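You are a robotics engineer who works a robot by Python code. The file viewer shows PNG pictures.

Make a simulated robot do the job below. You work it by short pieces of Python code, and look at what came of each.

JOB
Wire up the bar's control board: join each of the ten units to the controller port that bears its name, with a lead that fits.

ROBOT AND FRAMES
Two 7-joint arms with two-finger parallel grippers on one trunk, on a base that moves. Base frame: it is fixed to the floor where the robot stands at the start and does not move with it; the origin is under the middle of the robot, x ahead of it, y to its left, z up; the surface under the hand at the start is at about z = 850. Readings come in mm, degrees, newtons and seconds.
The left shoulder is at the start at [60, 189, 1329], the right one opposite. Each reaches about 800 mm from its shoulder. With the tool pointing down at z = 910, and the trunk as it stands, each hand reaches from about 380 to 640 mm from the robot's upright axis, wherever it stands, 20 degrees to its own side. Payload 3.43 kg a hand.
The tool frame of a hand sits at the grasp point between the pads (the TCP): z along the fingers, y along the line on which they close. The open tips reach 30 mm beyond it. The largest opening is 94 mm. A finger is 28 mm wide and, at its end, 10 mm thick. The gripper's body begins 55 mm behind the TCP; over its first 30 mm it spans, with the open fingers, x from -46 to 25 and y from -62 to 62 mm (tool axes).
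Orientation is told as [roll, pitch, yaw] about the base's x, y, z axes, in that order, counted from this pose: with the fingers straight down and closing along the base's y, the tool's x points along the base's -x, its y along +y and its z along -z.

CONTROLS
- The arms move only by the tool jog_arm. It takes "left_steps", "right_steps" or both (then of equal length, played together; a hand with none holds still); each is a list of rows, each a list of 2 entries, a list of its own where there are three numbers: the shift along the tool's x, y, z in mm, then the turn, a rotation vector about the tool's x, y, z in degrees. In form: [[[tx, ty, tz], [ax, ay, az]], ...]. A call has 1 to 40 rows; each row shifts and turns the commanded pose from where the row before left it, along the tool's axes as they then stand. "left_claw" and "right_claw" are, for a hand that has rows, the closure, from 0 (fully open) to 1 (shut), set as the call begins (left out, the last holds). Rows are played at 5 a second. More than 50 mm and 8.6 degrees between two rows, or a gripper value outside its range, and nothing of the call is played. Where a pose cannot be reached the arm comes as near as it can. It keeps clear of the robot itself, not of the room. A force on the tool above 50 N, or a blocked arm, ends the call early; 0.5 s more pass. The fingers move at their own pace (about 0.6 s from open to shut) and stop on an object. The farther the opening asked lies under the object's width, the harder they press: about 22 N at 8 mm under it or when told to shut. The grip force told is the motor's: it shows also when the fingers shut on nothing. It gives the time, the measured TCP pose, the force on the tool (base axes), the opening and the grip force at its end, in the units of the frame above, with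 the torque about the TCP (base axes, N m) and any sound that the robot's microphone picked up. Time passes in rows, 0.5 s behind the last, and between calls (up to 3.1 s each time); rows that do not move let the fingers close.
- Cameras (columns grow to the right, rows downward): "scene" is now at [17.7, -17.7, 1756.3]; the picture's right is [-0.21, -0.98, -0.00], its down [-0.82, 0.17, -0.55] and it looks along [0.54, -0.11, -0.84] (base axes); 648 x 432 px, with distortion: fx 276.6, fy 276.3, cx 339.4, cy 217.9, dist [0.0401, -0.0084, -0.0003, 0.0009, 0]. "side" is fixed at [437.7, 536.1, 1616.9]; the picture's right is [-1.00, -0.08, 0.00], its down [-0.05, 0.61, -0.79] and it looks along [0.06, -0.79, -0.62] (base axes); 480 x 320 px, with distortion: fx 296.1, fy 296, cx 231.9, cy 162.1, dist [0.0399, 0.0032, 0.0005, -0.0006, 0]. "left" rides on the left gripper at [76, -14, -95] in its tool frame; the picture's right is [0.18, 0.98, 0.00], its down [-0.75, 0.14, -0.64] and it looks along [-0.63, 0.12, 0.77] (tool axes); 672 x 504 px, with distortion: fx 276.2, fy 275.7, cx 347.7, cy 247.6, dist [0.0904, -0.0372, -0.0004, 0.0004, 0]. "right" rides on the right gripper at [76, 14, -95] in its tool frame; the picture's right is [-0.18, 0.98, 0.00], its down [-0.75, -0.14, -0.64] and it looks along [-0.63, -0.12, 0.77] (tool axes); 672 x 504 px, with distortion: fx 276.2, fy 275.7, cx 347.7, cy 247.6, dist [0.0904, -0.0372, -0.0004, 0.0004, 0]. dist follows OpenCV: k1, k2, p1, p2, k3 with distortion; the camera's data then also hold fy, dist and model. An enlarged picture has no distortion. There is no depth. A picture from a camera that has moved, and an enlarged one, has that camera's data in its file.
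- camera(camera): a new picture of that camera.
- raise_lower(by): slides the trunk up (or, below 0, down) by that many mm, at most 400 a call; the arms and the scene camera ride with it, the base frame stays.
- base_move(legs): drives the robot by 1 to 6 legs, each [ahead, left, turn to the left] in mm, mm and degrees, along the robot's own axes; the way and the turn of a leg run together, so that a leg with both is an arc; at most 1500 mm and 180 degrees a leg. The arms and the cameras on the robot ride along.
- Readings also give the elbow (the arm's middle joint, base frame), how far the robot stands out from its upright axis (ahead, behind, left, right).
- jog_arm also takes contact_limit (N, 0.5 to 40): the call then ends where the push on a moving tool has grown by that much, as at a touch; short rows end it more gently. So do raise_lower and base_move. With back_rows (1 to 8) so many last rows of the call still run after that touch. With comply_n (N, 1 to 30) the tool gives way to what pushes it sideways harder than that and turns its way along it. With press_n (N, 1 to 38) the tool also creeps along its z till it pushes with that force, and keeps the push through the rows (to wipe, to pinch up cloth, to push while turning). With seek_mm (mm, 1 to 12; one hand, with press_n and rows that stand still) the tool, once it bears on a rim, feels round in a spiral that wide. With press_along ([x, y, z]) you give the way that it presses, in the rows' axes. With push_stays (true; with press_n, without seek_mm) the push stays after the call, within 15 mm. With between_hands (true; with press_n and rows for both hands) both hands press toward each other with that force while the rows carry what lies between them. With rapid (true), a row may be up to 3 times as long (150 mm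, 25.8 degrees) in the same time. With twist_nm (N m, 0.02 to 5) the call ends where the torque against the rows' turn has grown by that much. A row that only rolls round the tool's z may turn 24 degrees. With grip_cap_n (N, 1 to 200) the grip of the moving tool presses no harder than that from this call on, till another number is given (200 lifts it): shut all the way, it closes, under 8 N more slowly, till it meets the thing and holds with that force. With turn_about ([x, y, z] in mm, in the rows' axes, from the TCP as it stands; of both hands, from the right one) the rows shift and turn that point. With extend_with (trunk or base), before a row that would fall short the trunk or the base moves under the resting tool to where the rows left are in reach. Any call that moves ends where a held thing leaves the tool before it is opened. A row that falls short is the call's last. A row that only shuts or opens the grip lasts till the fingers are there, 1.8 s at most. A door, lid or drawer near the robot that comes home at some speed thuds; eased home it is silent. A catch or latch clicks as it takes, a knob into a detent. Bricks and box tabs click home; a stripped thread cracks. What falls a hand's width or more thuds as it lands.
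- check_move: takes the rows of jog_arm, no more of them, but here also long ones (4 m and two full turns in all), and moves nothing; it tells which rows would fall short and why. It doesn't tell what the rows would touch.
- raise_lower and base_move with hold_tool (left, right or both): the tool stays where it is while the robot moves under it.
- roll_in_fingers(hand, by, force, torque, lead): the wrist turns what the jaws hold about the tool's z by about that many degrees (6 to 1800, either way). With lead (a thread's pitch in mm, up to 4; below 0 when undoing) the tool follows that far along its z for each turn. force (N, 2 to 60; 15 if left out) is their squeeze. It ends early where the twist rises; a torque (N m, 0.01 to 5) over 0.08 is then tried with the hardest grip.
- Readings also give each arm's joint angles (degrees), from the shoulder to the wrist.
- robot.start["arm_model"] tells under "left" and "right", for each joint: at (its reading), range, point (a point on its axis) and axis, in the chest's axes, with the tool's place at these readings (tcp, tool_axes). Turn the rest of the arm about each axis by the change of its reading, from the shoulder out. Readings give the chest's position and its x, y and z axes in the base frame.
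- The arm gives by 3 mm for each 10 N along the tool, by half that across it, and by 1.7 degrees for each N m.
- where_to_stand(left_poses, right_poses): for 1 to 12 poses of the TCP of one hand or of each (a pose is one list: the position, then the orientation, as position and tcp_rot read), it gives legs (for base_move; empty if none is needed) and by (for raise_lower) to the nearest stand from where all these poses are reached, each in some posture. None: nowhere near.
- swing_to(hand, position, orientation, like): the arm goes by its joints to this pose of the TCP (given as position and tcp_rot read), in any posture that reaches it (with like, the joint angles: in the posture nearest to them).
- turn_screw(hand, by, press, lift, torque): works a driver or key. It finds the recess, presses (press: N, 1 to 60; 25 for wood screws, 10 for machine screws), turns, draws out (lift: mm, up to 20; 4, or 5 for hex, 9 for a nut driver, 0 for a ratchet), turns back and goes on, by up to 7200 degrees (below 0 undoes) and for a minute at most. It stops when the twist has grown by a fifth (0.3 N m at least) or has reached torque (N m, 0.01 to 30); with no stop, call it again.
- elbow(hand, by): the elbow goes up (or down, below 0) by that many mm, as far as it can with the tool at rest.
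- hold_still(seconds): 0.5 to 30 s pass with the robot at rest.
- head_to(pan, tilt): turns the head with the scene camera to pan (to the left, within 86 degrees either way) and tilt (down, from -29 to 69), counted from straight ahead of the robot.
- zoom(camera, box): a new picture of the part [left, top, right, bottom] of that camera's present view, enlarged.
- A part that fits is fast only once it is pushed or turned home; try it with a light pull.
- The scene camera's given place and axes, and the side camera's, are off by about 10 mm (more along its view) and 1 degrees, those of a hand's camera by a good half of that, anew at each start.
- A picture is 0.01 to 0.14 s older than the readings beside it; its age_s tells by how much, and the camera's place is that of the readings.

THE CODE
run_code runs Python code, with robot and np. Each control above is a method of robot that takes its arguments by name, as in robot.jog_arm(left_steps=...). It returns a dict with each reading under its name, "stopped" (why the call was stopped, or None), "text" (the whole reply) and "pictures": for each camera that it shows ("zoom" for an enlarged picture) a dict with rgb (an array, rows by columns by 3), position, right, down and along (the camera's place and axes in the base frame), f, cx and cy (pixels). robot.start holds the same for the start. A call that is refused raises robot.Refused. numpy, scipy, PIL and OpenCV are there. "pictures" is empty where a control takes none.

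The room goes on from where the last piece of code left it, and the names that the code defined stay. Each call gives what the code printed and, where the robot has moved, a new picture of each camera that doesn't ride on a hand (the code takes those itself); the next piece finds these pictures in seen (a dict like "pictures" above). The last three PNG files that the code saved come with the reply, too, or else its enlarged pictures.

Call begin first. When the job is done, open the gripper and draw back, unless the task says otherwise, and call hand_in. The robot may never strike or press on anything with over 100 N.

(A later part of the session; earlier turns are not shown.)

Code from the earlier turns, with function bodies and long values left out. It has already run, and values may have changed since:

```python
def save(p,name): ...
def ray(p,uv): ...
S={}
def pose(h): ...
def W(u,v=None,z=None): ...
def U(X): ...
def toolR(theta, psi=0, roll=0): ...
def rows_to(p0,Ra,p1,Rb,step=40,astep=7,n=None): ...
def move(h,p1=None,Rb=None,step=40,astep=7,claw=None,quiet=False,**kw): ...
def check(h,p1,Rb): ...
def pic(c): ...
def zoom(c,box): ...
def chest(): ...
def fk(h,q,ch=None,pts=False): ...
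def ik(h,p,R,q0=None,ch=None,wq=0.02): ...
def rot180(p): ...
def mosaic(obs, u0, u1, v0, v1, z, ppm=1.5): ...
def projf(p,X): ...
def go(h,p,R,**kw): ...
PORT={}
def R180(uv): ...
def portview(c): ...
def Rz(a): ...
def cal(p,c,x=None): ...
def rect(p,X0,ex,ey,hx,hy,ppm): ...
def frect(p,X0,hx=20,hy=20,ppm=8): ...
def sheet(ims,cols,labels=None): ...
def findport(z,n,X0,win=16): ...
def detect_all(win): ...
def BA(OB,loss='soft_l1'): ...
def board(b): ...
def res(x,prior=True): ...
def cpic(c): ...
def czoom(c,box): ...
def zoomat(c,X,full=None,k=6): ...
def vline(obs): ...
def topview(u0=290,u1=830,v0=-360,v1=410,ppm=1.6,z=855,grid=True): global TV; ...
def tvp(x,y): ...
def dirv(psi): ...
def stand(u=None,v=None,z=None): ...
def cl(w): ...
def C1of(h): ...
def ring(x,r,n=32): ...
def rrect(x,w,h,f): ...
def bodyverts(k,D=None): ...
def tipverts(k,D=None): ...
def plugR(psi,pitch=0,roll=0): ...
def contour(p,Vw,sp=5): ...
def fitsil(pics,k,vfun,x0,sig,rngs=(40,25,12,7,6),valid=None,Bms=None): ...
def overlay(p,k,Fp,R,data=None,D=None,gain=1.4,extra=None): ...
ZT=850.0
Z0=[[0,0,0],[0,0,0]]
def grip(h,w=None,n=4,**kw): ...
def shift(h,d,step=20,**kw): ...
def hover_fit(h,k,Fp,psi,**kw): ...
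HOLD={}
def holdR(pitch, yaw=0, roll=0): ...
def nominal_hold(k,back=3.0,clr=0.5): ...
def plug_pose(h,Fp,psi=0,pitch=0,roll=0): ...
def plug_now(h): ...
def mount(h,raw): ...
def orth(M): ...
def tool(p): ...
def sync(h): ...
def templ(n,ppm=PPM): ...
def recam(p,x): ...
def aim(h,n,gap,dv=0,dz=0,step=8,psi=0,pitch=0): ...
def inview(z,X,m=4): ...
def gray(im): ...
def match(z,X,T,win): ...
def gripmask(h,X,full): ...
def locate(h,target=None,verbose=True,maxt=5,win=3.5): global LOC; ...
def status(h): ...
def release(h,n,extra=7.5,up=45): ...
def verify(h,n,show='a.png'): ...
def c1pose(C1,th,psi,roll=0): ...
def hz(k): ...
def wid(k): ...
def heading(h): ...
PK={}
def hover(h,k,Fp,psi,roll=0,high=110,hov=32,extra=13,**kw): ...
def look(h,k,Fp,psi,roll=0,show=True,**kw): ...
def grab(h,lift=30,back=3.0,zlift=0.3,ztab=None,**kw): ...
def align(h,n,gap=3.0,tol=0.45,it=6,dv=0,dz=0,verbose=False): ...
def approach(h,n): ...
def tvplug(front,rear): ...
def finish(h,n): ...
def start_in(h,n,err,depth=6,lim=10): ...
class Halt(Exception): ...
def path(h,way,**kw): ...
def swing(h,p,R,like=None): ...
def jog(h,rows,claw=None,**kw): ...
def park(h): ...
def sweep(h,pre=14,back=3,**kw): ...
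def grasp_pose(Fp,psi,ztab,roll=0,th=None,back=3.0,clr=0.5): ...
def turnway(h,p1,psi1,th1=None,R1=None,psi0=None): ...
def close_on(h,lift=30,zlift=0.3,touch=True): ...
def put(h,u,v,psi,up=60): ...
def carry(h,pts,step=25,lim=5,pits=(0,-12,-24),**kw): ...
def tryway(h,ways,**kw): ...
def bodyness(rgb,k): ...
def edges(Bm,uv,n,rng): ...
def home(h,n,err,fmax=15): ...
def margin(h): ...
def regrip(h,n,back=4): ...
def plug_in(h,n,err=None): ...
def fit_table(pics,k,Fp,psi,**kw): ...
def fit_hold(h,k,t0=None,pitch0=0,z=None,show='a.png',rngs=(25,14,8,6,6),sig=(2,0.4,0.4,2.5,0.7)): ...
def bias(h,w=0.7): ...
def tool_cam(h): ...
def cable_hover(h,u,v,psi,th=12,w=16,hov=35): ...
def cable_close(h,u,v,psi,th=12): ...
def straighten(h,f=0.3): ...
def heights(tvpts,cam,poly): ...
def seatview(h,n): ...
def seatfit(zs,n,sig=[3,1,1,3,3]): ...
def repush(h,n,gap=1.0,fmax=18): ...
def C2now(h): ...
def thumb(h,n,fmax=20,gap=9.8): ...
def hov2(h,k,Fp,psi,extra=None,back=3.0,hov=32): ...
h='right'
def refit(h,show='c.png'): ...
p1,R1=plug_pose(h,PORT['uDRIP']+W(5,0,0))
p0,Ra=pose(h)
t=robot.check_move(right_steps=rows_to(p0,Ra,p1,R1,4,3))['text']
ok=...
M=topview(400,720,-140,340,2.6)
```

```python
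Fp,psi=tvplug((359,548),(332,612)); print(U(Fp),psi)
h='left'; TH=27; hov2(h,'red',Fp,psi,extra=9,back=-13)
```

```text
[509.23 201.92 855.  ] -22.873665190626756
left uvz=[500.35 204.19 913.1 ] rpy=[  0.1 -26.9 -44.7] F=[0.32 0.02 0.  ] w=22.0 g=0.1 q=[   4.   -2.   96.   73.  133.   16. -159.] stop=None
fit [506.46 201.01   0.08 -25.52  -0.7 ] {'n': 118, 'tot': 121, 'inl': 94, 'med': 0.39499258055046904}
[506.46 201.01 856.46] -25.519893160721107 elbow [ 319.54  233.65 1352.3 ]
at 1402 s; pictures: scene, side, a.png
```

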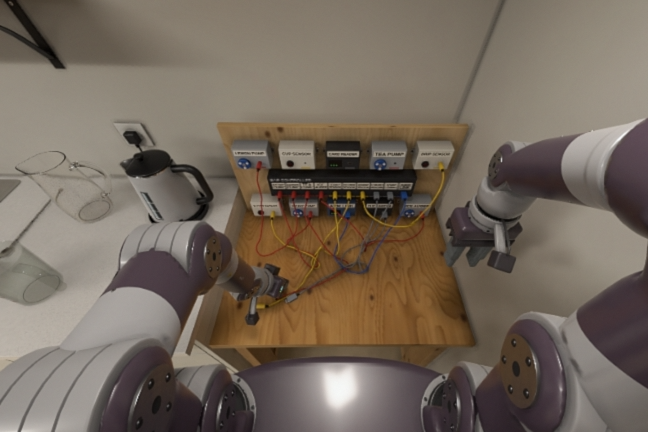

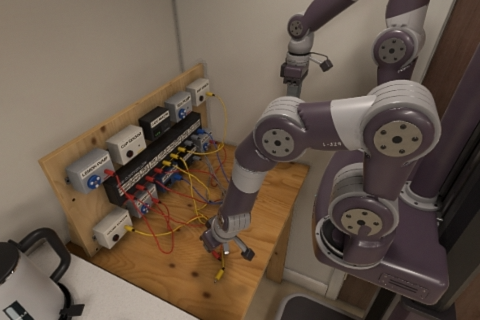

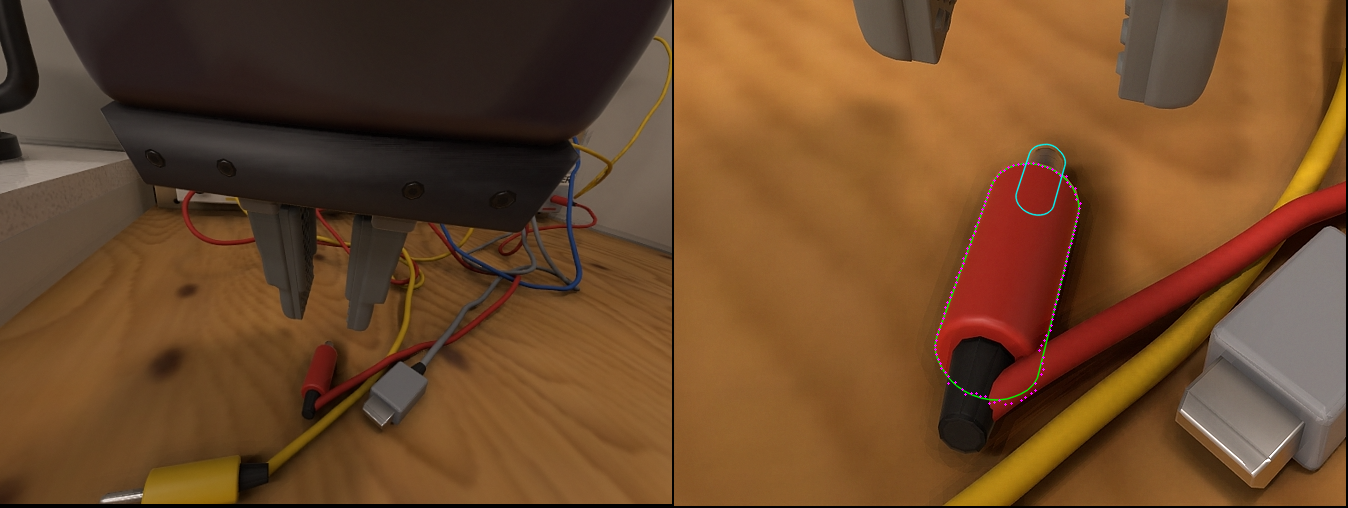

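```python
TH=1; P=PK[h]; F,ps=P['F'],P['psi']
pg,Rg=grasp_pose(F,ps,ZT,back=-15)
tryway(h,[[(pg+[0,0,45],Rg),(pg+[0,0,28],Rg)]],step=12,astep=4)
look(h,'red',F,ps)
ok=grab(h,back=-15,lift=16); print(ok,S['left_joint angles'])
```

```text
left uvz=[506.81 199.88 909.  ] rpy=[ -0.2  -3.6 -47.1] F=[0.  0.  0.4] w=22.0 g=0.1 q=[  -3.   48.   16.  112.  108.    2. -130.] stop=None
fit [507.04 199.93   0.03 -25.77  -0.62] {'n': 115, 'tot': 119, 'inl': 98, 'med': 0.5031114461947565}
fit [507.42 200.51   0.12 -25.9   -0.69] {'n': 119, 'tot': 123, 'inl': 98, 'med': 0.5437397446835904}
left uvz=[505.31 197.99 886.5 ] rpy=[ -0.1  -1.1 -47.9] F=[-0.04 -0.45  0.7 ] w=21.9 g=0.1 q=[  -4.   59.    5.  116.  106.    0. -128.] stop=None err 3.7mm 0.3deg
  >> stopped in row 5 (left hand): touch
touch True [496.43 206.35 852.82]
hold vs nominal (axial,lat,up) [-19.18  -1.41  -1.75] pitch,yaw,roll [-1.27  0.34 -0.  ] {'n': 189, 'tot': 197, 'inl': 155, 'med': 0.4452812971937771}
grip 11.8 21.9 [-0.19  0.46 -0.6 ]
hold vs nominal (axial,lat,up) [-18.81  -0.73  -1.93] pitch,yaw,roll [-1.88 -0.66 -0.  ] {'n': 86, 'tot': 196, 'inl': 82, 'med': 0.40379556151445306}
True [-3.2, 37.9, 39.2, 94.3, 3.2, 7.5, -25.9]
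at 1413 s; pictures: scene, side, a.png
```

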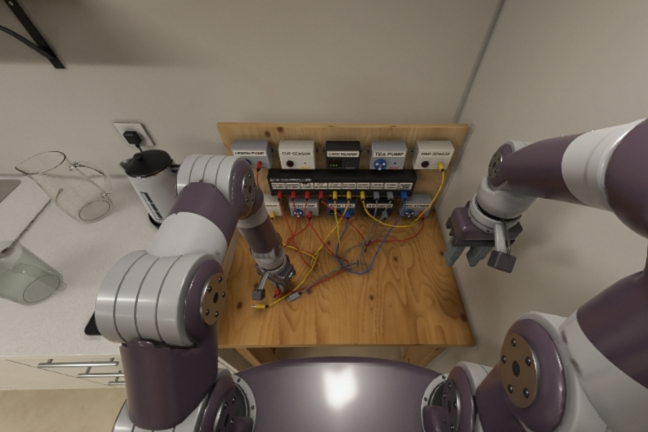

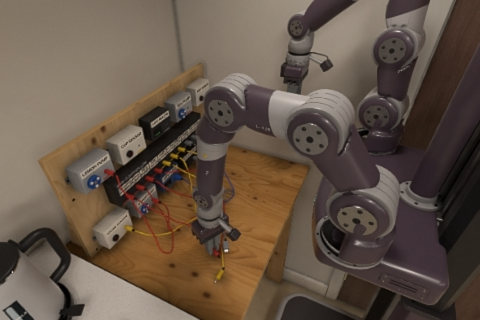

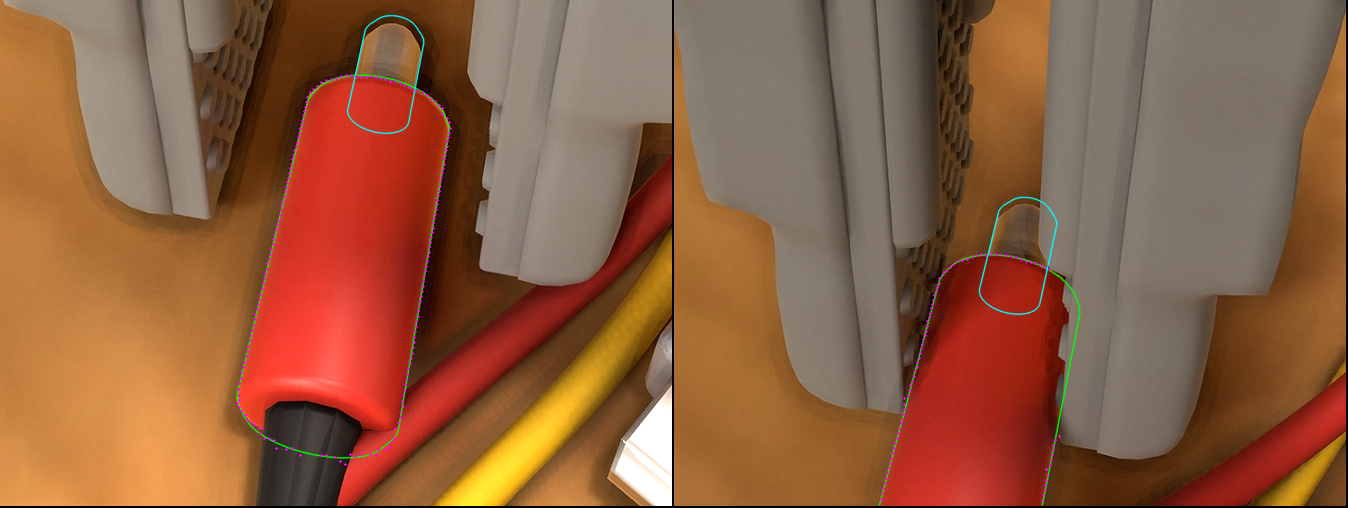

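```python
carry(h,[(530,228,874,15),(542,256,872,58)],step=10,pits=(0,))
F=put(h,542,257,58,up=55)
TH=27
print(hover(h,'red',F,58,high=70))
```

```text
left uvz=[540.74 254.34 897.3 ] rpy=[ 0.1 -2.7 36.9] F=[-0.09 -0.04  0.1 ] w=11.7 g=21.6 q=[  4.  39.  41.  85. -10.  14.  65.] stop=None
left uvz=[541.39 258.91 895.  ] rpy=[ 0.1 -2.7 36.8] F=[ 0.13 -0.06 -0.2 ] w=11.7 g=22.0 q=[  4.  40.  41.  84. -10.  13.  64.] stop=None
  >> stopped in row 5 (left hand): touch
put at [541.97 257.26 858.75]
left uvz=[524.14 231.46 916.2 ] rpy=[  0.1 -27.1  36.3] F=[-0.3  0.2  0.2] w=25.9 g=0.0 q=[-13.  13.  84.  63. -69.  28. 135.] stop=None
fit [542.25 256.95   0.04  55.94  -0.28] {'n': 99, 'tot': 99, 'inl': 83, 'med': 0.348796033581883}
(array([598.87,  37.56, 856.42]), np.float64(55.935842094788306))
at 1423 s; pictures: scene, side, a.png
```

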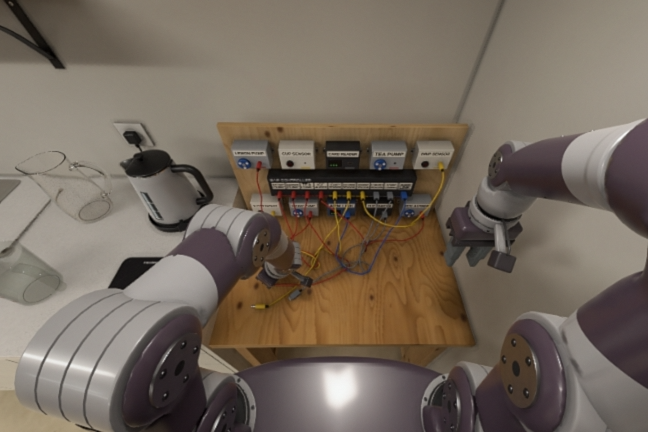

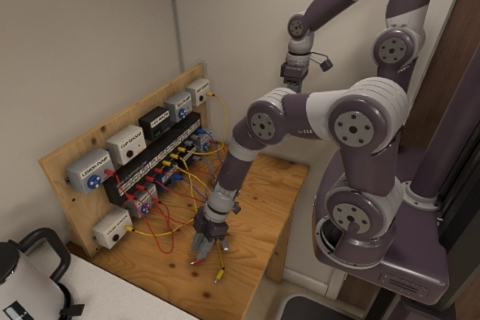

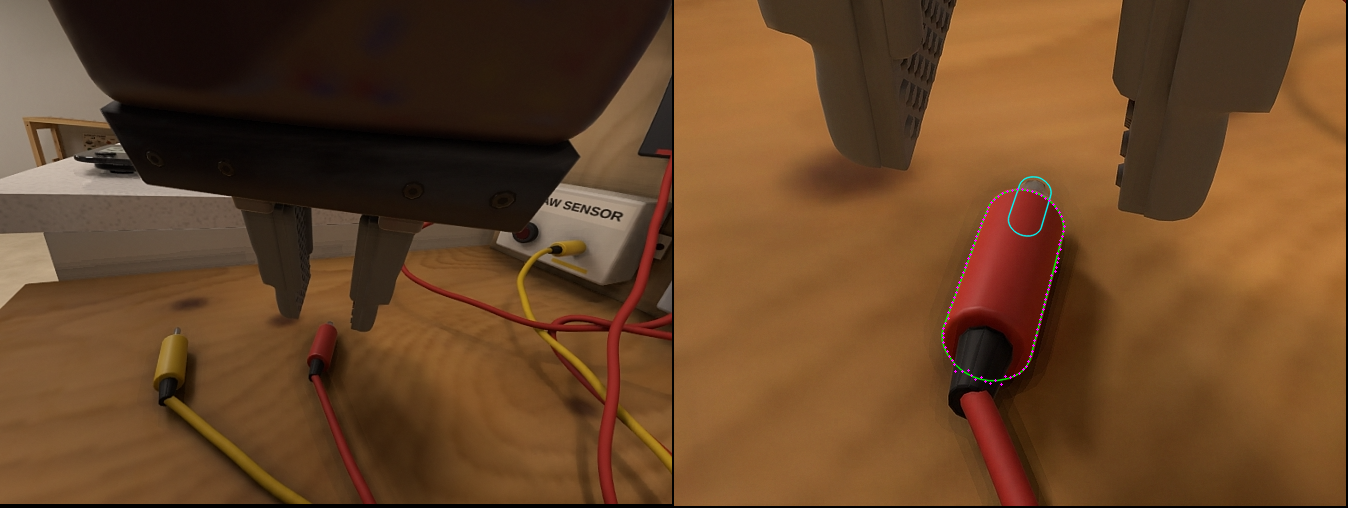

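```python
ok=grab(h,back=3); print(ok)
if ok:
    bias(h); straighten(h)
    carry(h,[(580,200,925,35),(610,110,1000,10),(600,20,1070,0)],step=15,lim=4)
    full=sync(h); b=zoomat('side',W(560,60,900),k=3); save(sheet([rot180(full),b['rgb']],2),'c.png')
```

```text
fit [541.27 255.26  -0.08  56.23  -0.23] {'n': 101, 'tot': 102, 'inl': 82, 'med': 0.470360922521155}
  >> stopped in row 8 (left hand): touch
touch True [526.19 232.93 849.62]
hold vs nominal (axial,lat,up) [ 0.63 -0.73  0.49] pitch,yaw,roll [-0.09 -0.13  0.  ] {'n': 144, 'tot': 146, 'inl': 106, 'med': 0.6059568570286269}
grip 11.5 22.2 [0.59 0.13 0.8 ]
hold vs nominal (axial,lat,up) [ 0.47 -0.36  0.26] pitch,yaw,roll [0.31 0.33 0.  ] {'n': 70, 'tot': 147, 'inl': 54, 'med': 0.5533326409306962}
True
hold now [-0.01 -0.4   0.53] margin 2.954531162486235
left uvz=[ 571.81   19.84 1094.5 ] rpy=[  0.3 -26.5 -22.1] F=[ 0.19  0.07 -0.2 ] w=11.5 g=21.8 q=[-33.  16.  31.  97. -47.  20.  75.] stop=None
at 1443 s; pictures: scene, side, a.png, c.png
```

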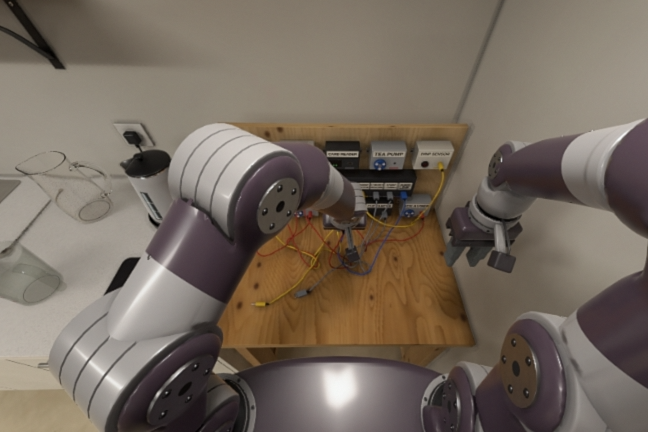

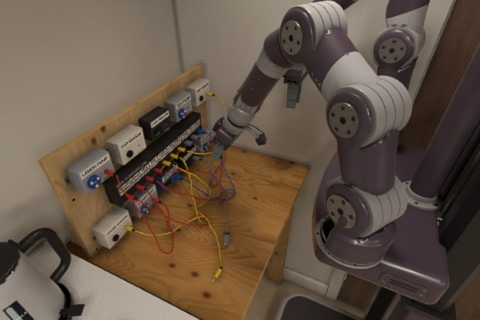

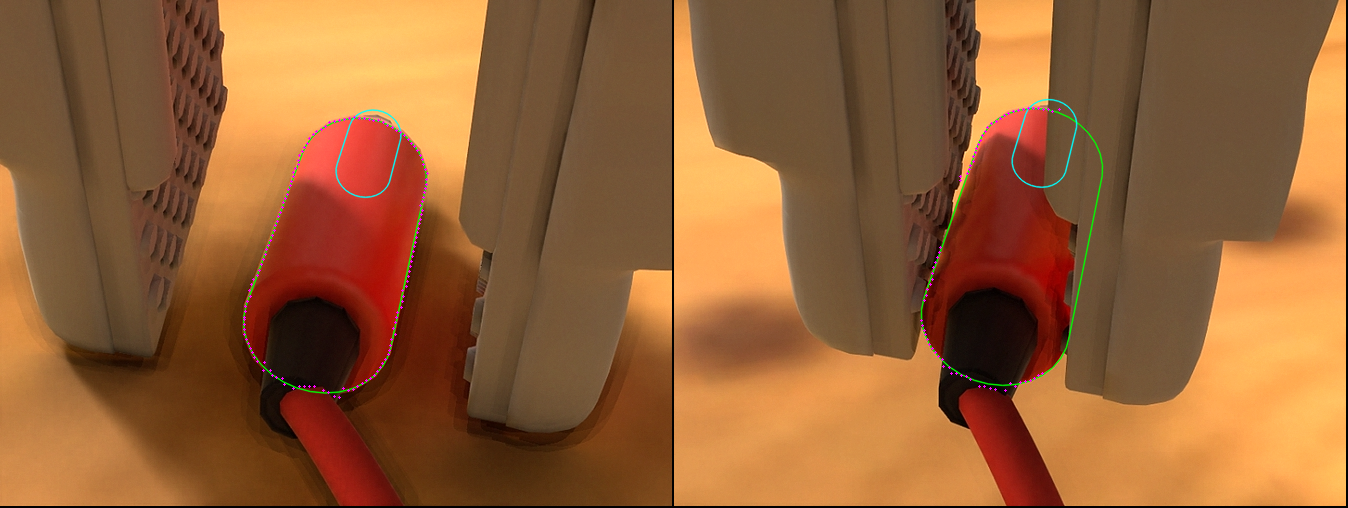

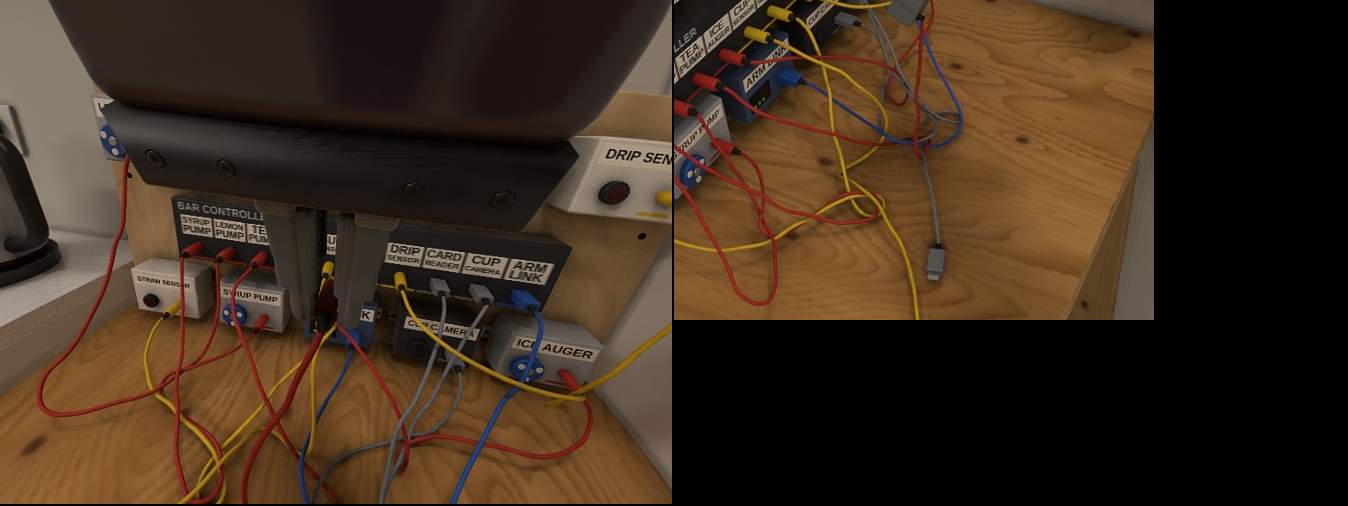

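```python
stand(172,25,1240)
carry(h,[(680,-70,1100,0),(720,-134,1122,0)],step=10,lim=4)
jog(h,[Z0,Z0,Z0]); print(U(S['left_mean force'])); refit(h)
b=zoomat('side',W(600,0,920),k=3); save(b['rgb'],'a.png')
```

```text
stand [166.77  31.59   0.  ] -21.3 chest z 1239.3
left uvz=[ 690.41 -134.26 1148.7 ] rpy=[ -0.1 -26.7 -22. ] F=[ 0.46  0.72 -0.7 ] w=11.5 g=21.6 q=[-44.  41.  11.  65. -26.  45.  59.] stop=None
[-0.09  0.16 -0.06]
hold vs nominal (axial,lat,up) [ 0.21 -0.23  0.3 ] pitch,yaw,roll [-0.47  0.73  0.  ] {'n': 68, 'tot': 146, 'inl': 53, 'med': 0.5963799234550176}
hold unchanged -0.7835661877985245
at 1455 s; pictures: scene, side, c.png, a.png
```

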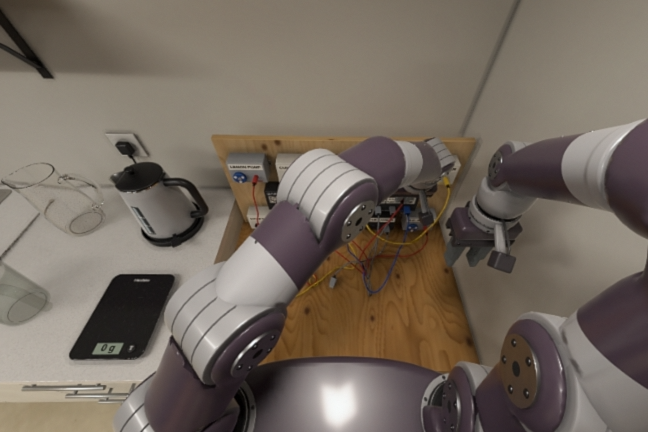

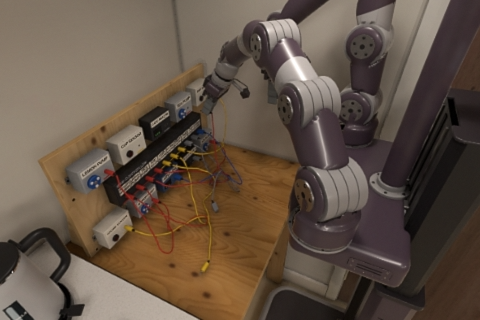

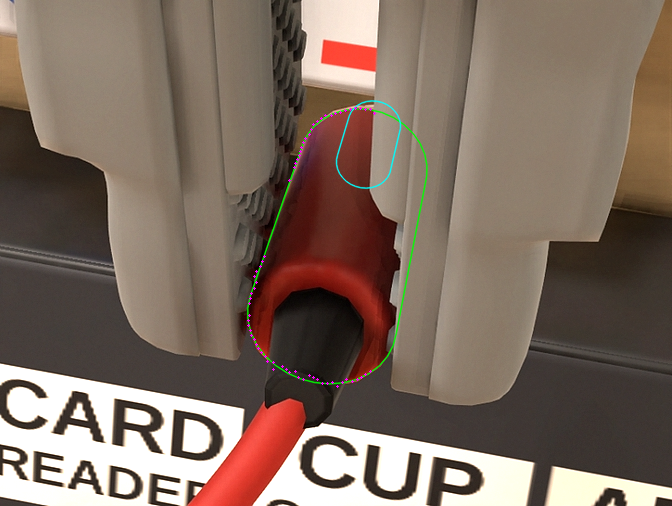

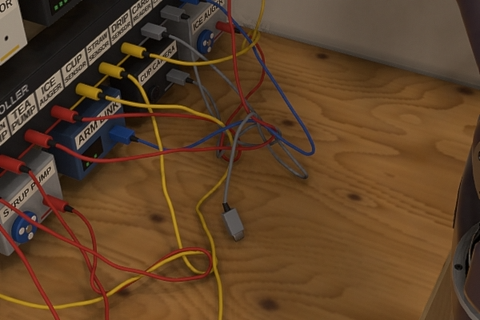

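```python
ok=plug_in(h,'uTEA'); print(ok)
```

```text
left uvz=[ 726.15 -133.45 1143.1 ] rpy=[ -0.1 -26.7 -22. ] F=[-0.5  -0.09 -0.5 ] w=11.5 g=21.9 q=[-41.  49.   8.  57. -23.  48.  54.] stop=None
loc 243/243/304 rms 0.06 corr [ 0.06 -0.14  0.02] [-0.52  0.06 -1.45] sd [0.04 0.02 0.02] | tip-port [-17.44   0.69  -2.45] ypr [0.04 0.23 0.03]
aligned 5 n 218 sd [0.04 0.02 0.03] [-2.4   0.24 -0.33] [ 0.03 -0.36  0.11]
start [ 2.82  0.14 -0.61] F [-4.16  0.17  1.  ] stopped False n 206
  push [ 4.59  0.11 -0.58] F [-7.52  1.3  -0.1 ] snap False
  push [ 5.88  0.31 -0.45] F [-12.31   0.36  -0.9 ] snap False
  >> heard: snap
  push [ 9.92  0.27 -0.53] F [-9.51 -2.61 -1.  ] snap True
  push [10.01  0.24 -0.57] F [-13.3   -1.76   0.1 ] snap True
   F [-7.72  0.47  1.1 ] T [-0.02  0.23  0.01] w 11.5 stop False
   F [-0.02 -0.22 -0.3 ] T [0.01 0.01 0.  ] w 18.7 stop False
seat uTEA [ 0.13  0.14  0.32 -0.03  0.64] {'n': 117, 'tot': 119, 'inl': 98, 'med': 0.4512846688834494}
True
at 1478 s; pictures: scene, side, a.png
```

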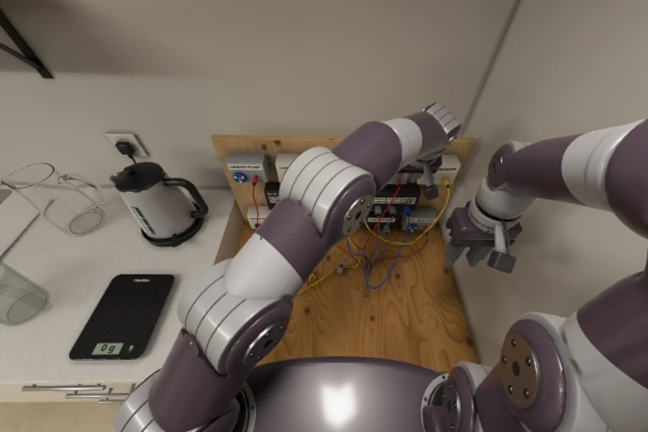

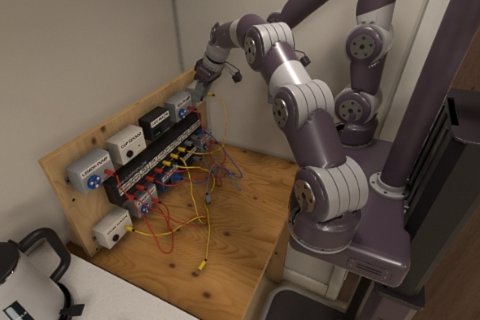

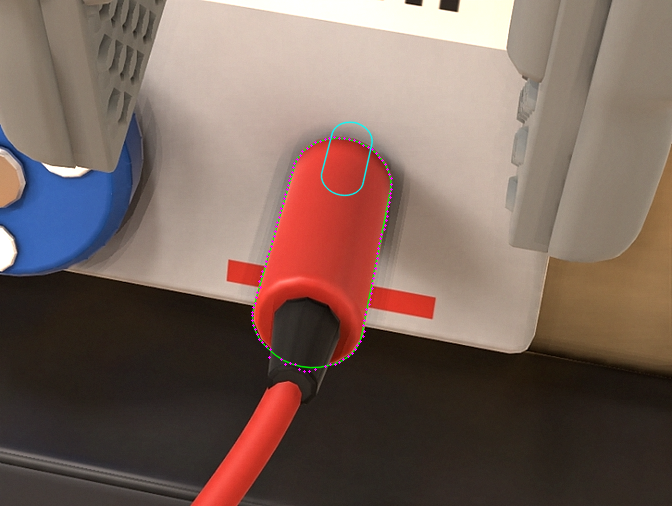

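```python
tryway(h,[[(W(660,-100,1190),pose(h)[1]),(W(560,120,1120),toolR(20,-15))],[(W(660,-100,1190),pose(h)[1]),(W(560,120,1150),toolR(27,0))]],step=30)
full=sync(h); X=W(620,30,900)
a=zoomat(h,X,full,k=2.5); b=zoomat('side',X,k=4); c=zoomat('scene',X,k=4)
save(sheet([rot180(a),b['rgb'],c['rgb']],2),'a.png')
```

```text
left uvz=[ 557.76  121.91 1126.1 ] rpy=[  0.2 -20.2 -36.5] F=[-0.84 -0.33 -0.3 ] w=33.0 g=0.0 q=[-17.   1.  24. 123.  -4.  12.   6.] stop=None
at 1481 s; pictures: scene, side, a.png
```

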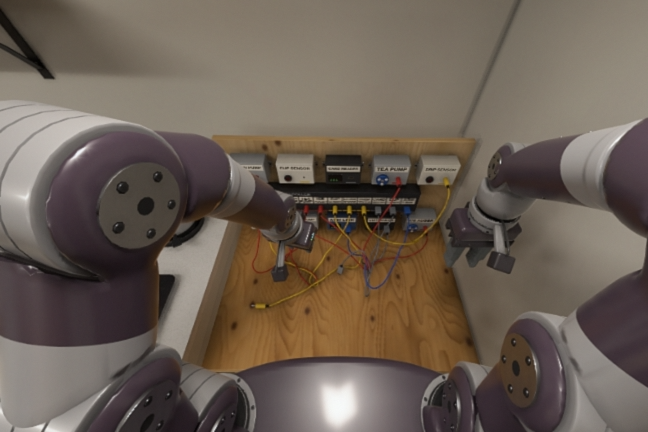

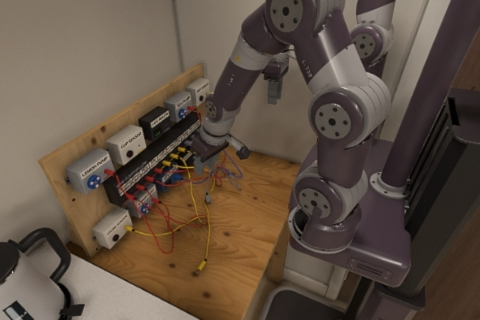

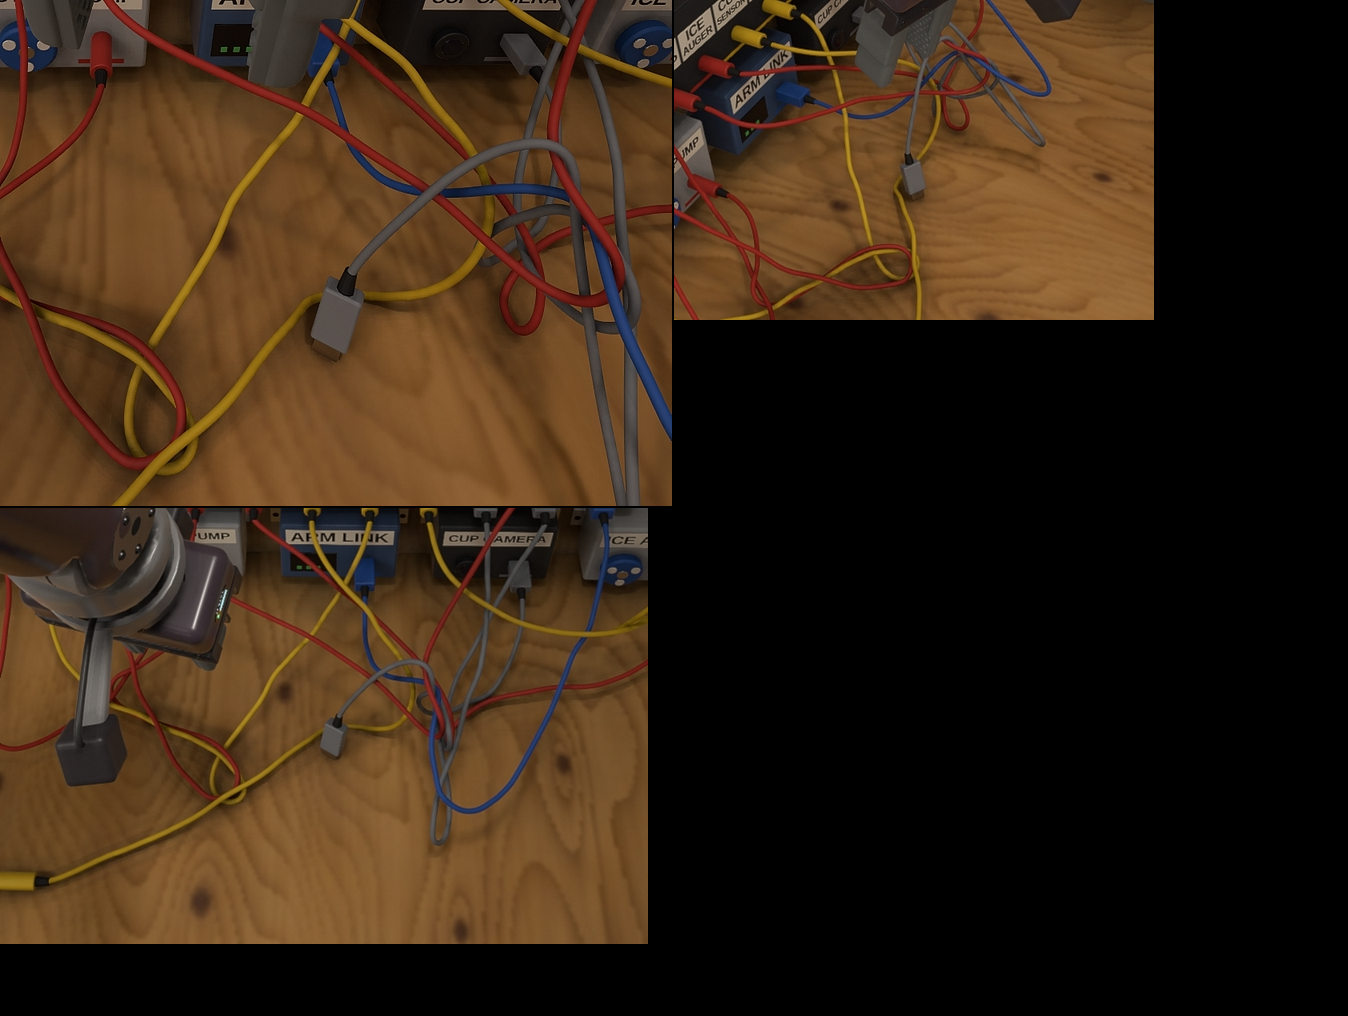

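```python
def tri3(obs):
    A=np.zeros((3,3));bb=np.zeros(3);L=[]
    for cam,px in obs:
        o,d=ray(cam,px); d=d/np.linalg.norm(d); Pm=np.eye(3)-np.outer(d,d); A+=Pm; bb+=Pm@o; L.append((o,Pm))
    X=np.linalg.solve(A,bb); return X,[round(float(np.linalg.norm(Pm@(X-o))),1) for o,Pm in L]
r=lambda x,y:(671-x,503-y)
for nm,pa,pb,pc in(('boot',(349,270),(909,153),(339,715)),('rear',(346,286),(912,164),(337,728)),('front',(331,343),(915,188),(332,751)),('arch',(530,143),(947,43),(412,660))):
    X,e=tri3([(a,r(*pa)),(b,(pb[0]-674,pb[1])),(c,(pc[0],pc[1]-508))]); print(nm,U(X),e)
```

```text
boot [630.69  20.54 896.43] [0.9, 0.8, 0.6]
rear [627.51  21.44 885.79] [2.2, 0.7, 1.6]
front [621.23  25.29 859.29] [1.4, 2.7, 1.3]
arch [619.27 -28.55 989.48] [3.4, 4.9, 3.4]
at 1481 s; pictures: none, as the robot has not moved
```

```python
stand(95,35,1200)
Gc=W(625.5,22.5,878); Rg=toolR(45,-25)
def padpose(Gc,Rg,d=0): return Gc-Rg[:,2]*(18+d)
tryway(h,[[(W(520,80,1020),toolR(35,-25)),(padpose(Gc,Rg,55),Rg)]],step=20,claw=cl(34),contact_limit=5)
full=sync(h); a=zoomat(h,Gc,full,k=4); b=zoomat('side',Gc,k=6); save(sheet([rot180(full),rot180(a),b['rgb']],2),'a.png')
```

```text
stand [95.   32.55  0.  ] -21.6 chest z 1200.2
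left uvz=[579.71  45.61 929.  ] rpy=[ -0.3 -45.  -46.4] F=[0.43 0.28 0.  ] w=34.0 g=0.1 q=[-21.  35.  40. 100.  -4. -40.   1.] stop=None
at 1493 s; pictures: scene, side, a.png
```

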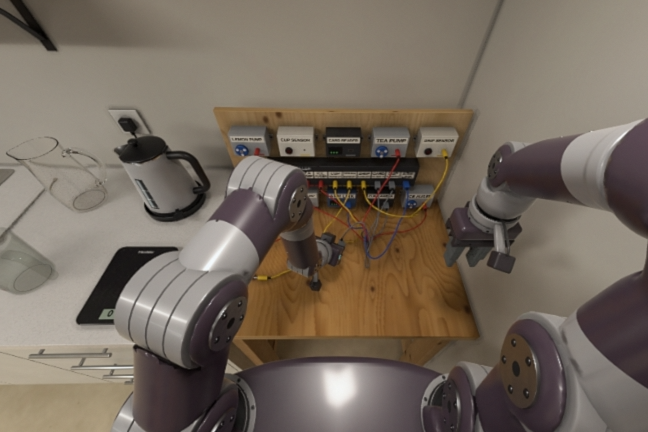

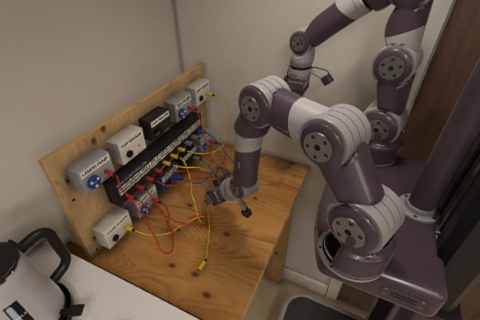

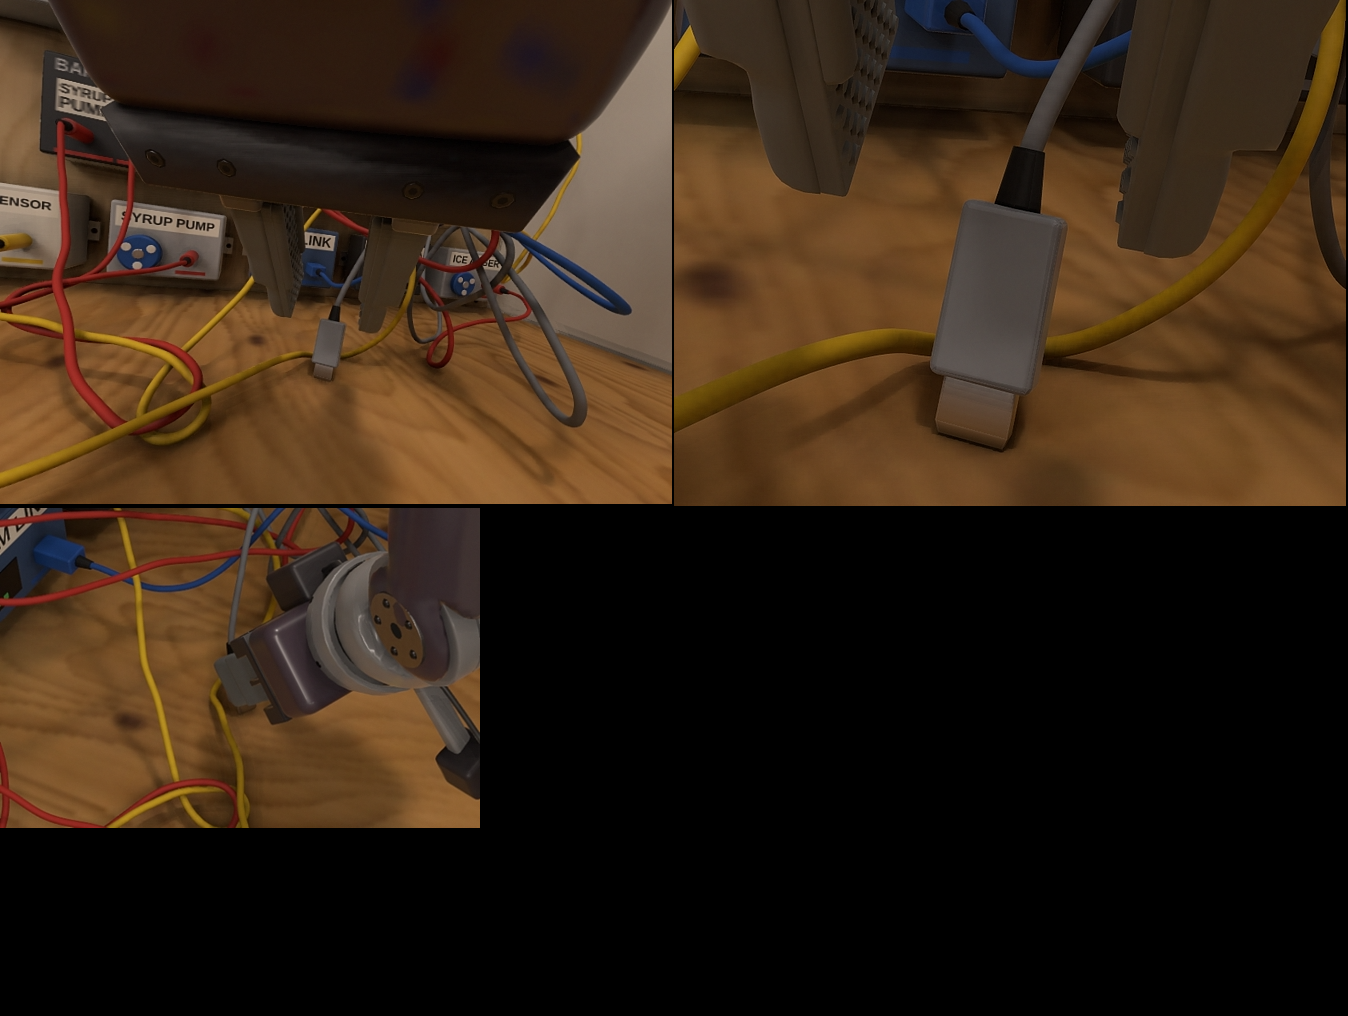

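```python
def onZ(cam,px,z):
    o,d=ray(cam,px); return o+d*(z-o[2])/d[2]
A_=onZ(a,r(936-674,431),851.2); B_=onZ(a,r(1006-674,448),851.2); print(U(A_),U(B_),np.linalg.norm(A_-B_)); d=U(A_-B_); yaw=np.degrees(np.arctan2(d[1],d[0]))-90; print(yaw)
# centre of the body: on the ray through its picture, at the depth of the earlier triangulation
o,dd=ray(a,r(1002-674,275)); dd/=np.linalg.norm(dd); Xc=o+dd*((Gc-o)@dd); print(U(Xc))
Gc=Xc.copy(); Gc[2]=877; Rg=toolR(45,-25)
sync(h); move(h,padpose(Gc,Rg,22),Rg,step=6,quiet=True,contact_limit=4); sync(h); move(h,padpose(Gc,Rg,0),Rg,step=4,quiet=True,contact_limit=4)
full=sync(h); a=zoomat(h,Gc,full,k=4); save(sheet([rot180(full),rot180(a)],2),'a.png'); print(C1of(h))
```

```text
[619.75  32.85 851.2 ] [614.4   22.85 851.2 ] 11.342444477571462
-28.102433273395874
[624.71  23.75 874.99]
left uvz=[597.48  32.68 907.4 ] rpy=[  0.2 -44.9 -46.6] F=[ 0.21  1.37 -0.5 ] w=34.0 g=0.2 q=[-22.  41.  38.  94.  -3. -38.   0.] stop=None err 4.0mm 0.4deg
[623.22  23.96 858.18]
at 1497 s; pictures: scene, side, a.png
```

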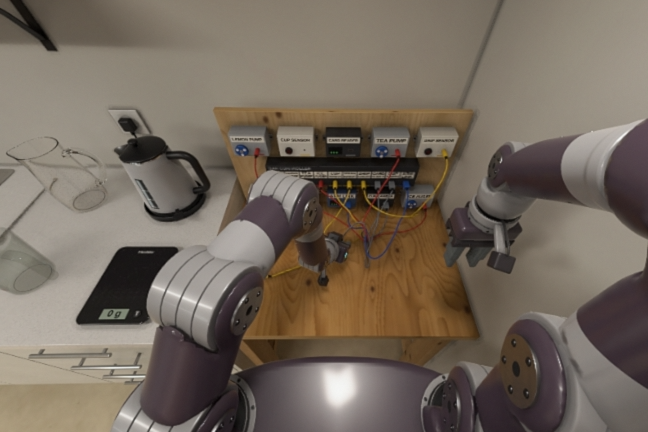

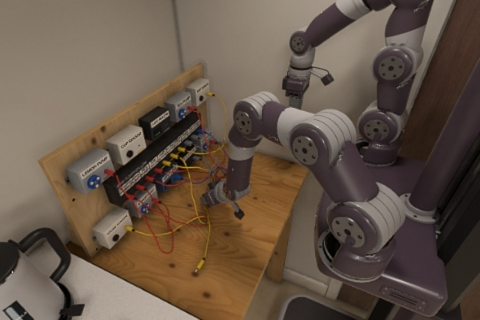

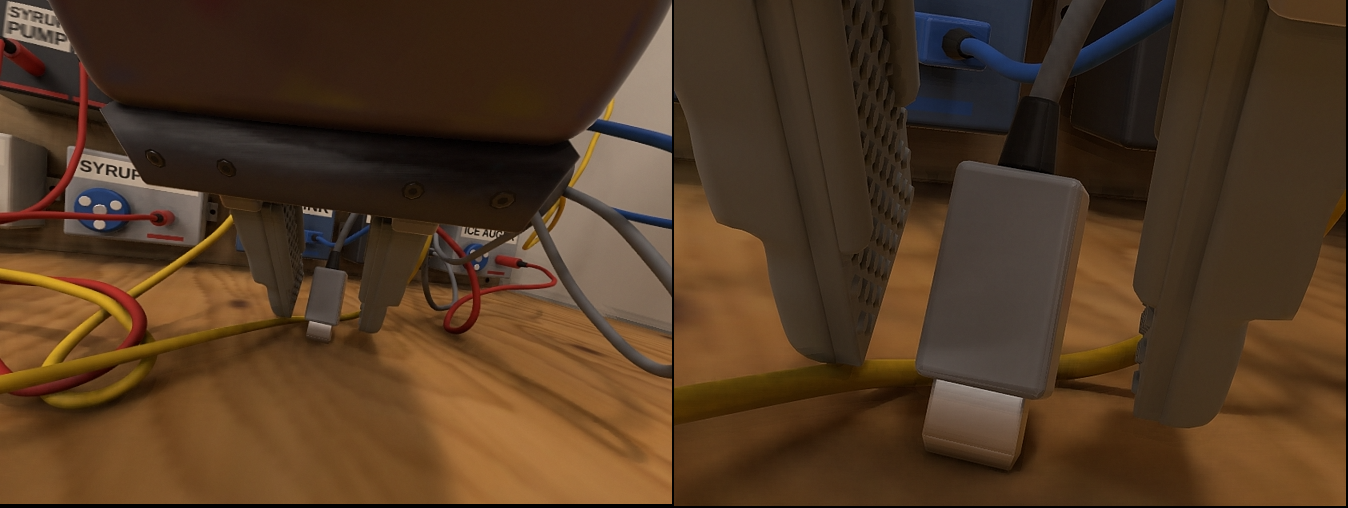

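```python
grip(h,n=6); print(S['left_width'],S['left_grasp_force'],U(S['left_force']))
if 13<S['left_width']<18.5:
    way=[(padpose(W(612,29,895),toolR(42,-25)),toolR(42,-25)),(padpose(W(550,60,905),toolR(25,-45)),toolR(25,-45)),(padpose(W(480,105,895),toolR(0,-70)),toolR(0,-70))]
    tryway(h,[way],step=10,astep=4,contact_limit=4)
jog(h,[Z0]*3); print(U(S['left_mean force']))
full=sync(h); b=zoomat('side',W(570,20,910),k=3.5); save(sheet([rot180(full),b['rgb']],2),'a.png')
```

```text
16.1 22.3 [-0.02 -0.22  0.4 ]
  no: left hand would fall short: row 19 (row 19: joint 5 at its end (1 is at the shoulder); short by 7.0 mm and 3.0 degrees; another posture of the arm rea
Traceback (most recent call last):
  File "code177", line 4, in <module>
    tryway(h,[way],step=10,astep=4,contact_limit=4)
    ~~~~~~^^^^^^^^^^^^^^^^^^^^^^^^^^^^^^^^^^^^^^^^^
  File "code72", line 16, in tryway
    raise Halt('no way')
Halt: no way
at 1498 s; pictures: scene, side
```

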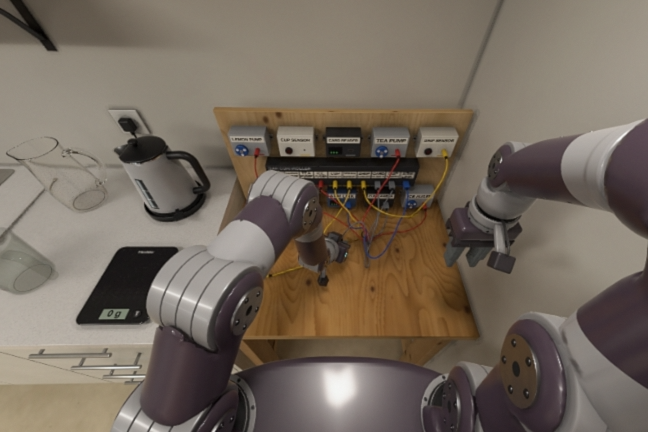

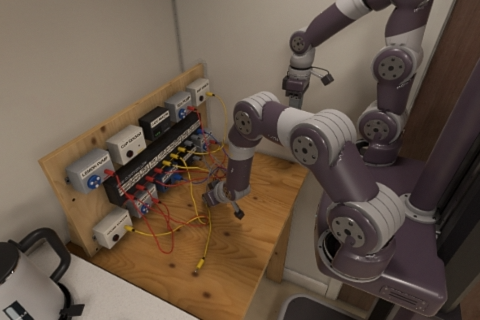

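```python
def wp(u,v,z,T,ps): R=toolR(T,ps); return (padpose(W(u,v,z),R),R)
ways=[[wp(612,29,895,42,-25),wp(550,60,905,Tm,pm),wp(480,105,895,Te,pe)] for Tm,pm,Te,pe in((20,-30,0,-70),(10,-25,0,-70),(25,-45,10,-70),(15,-20,5,-60),(30,-60,12,-75))]
tryway(h,ways,step=10,astep=4,contact_limit=4)
jog(h,[Z0]*3); print(U(S['left_mean force']))
full=sync(h); b=zoomat('side',W(570,20,910),k=3.5); save(sheet([rot180(full),b['rgb']],2),'a.png')
```

```text
no: left hand would fall short: row 21, 22 (row 21: joint 5 at its end (1 is at the shoulder); short by 3.0 mm and 2.0 degrees; another posture of the arm
  no: left hand would fall short: row 11, 23 (row 11: the arm can't take that pose from this posture; short by 4.0 mm and 2.0 degrees; another posture of th
left uvz=[480.39 108.03 912.7 ] rpy=[  0.1 -10.  -91.8] F=[ 1.06 -0.76  0.9 ] w=16.1 g=22.3 q=[-15.  45.   8. 122. -82.  -8.  27.] stop=None
[ 0.84 -0.74 -0.13]
at 1506 s; pictures: scene, side, a.png
```

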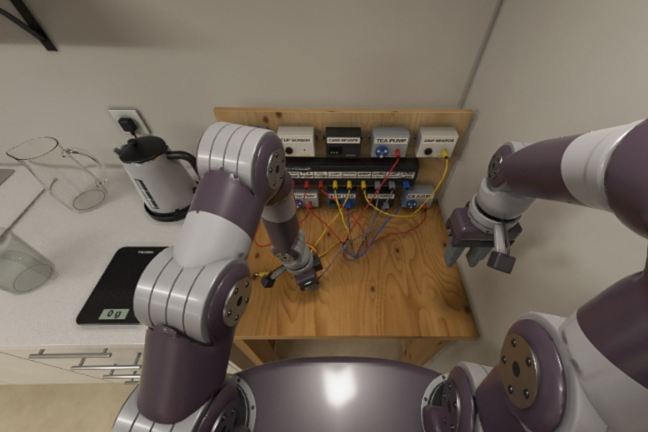

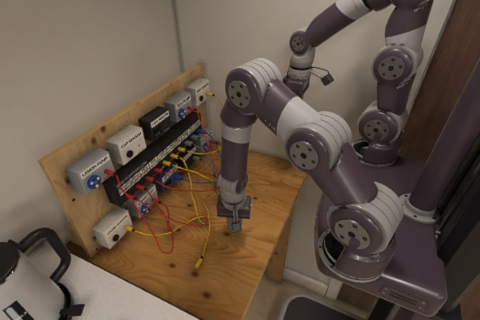

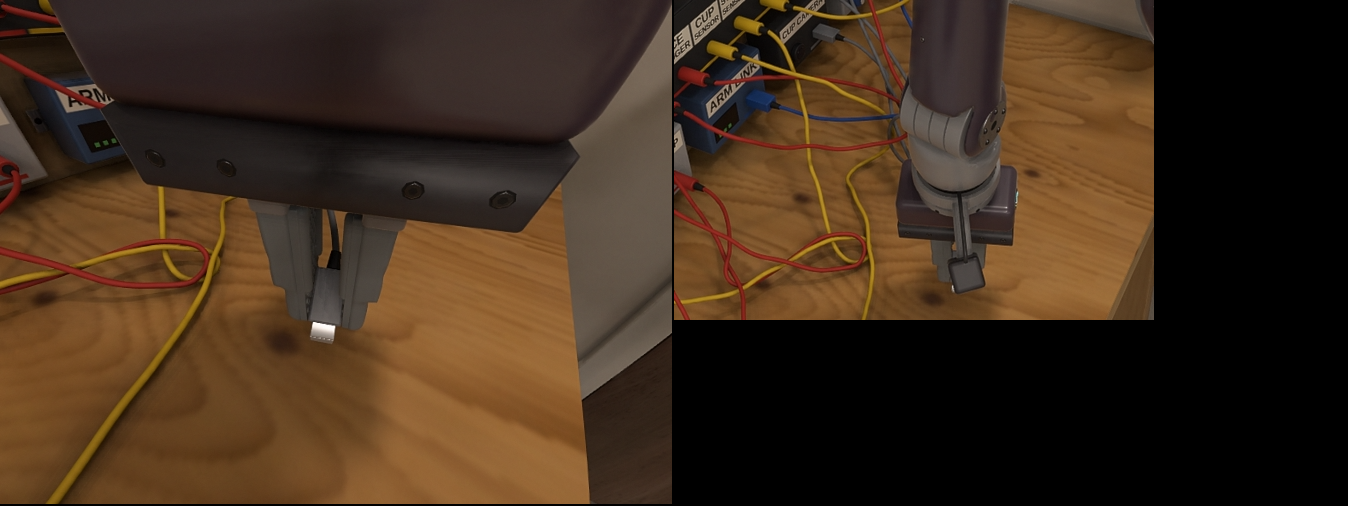

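```python
c=zoomat('scene',W(620,-30,920),k=5.5); save(np.clip(c['rgb']*1.3,0,255).astype(np.uint8),'a.png')
d=zoomat('right',W(600,-30,920),k=2.5); save(np.clip(rot180(d)*1.3,0,255).astype(np.uint8),'c.png')
```

```text
at 1506 s; pictures: a.png, c.png
```

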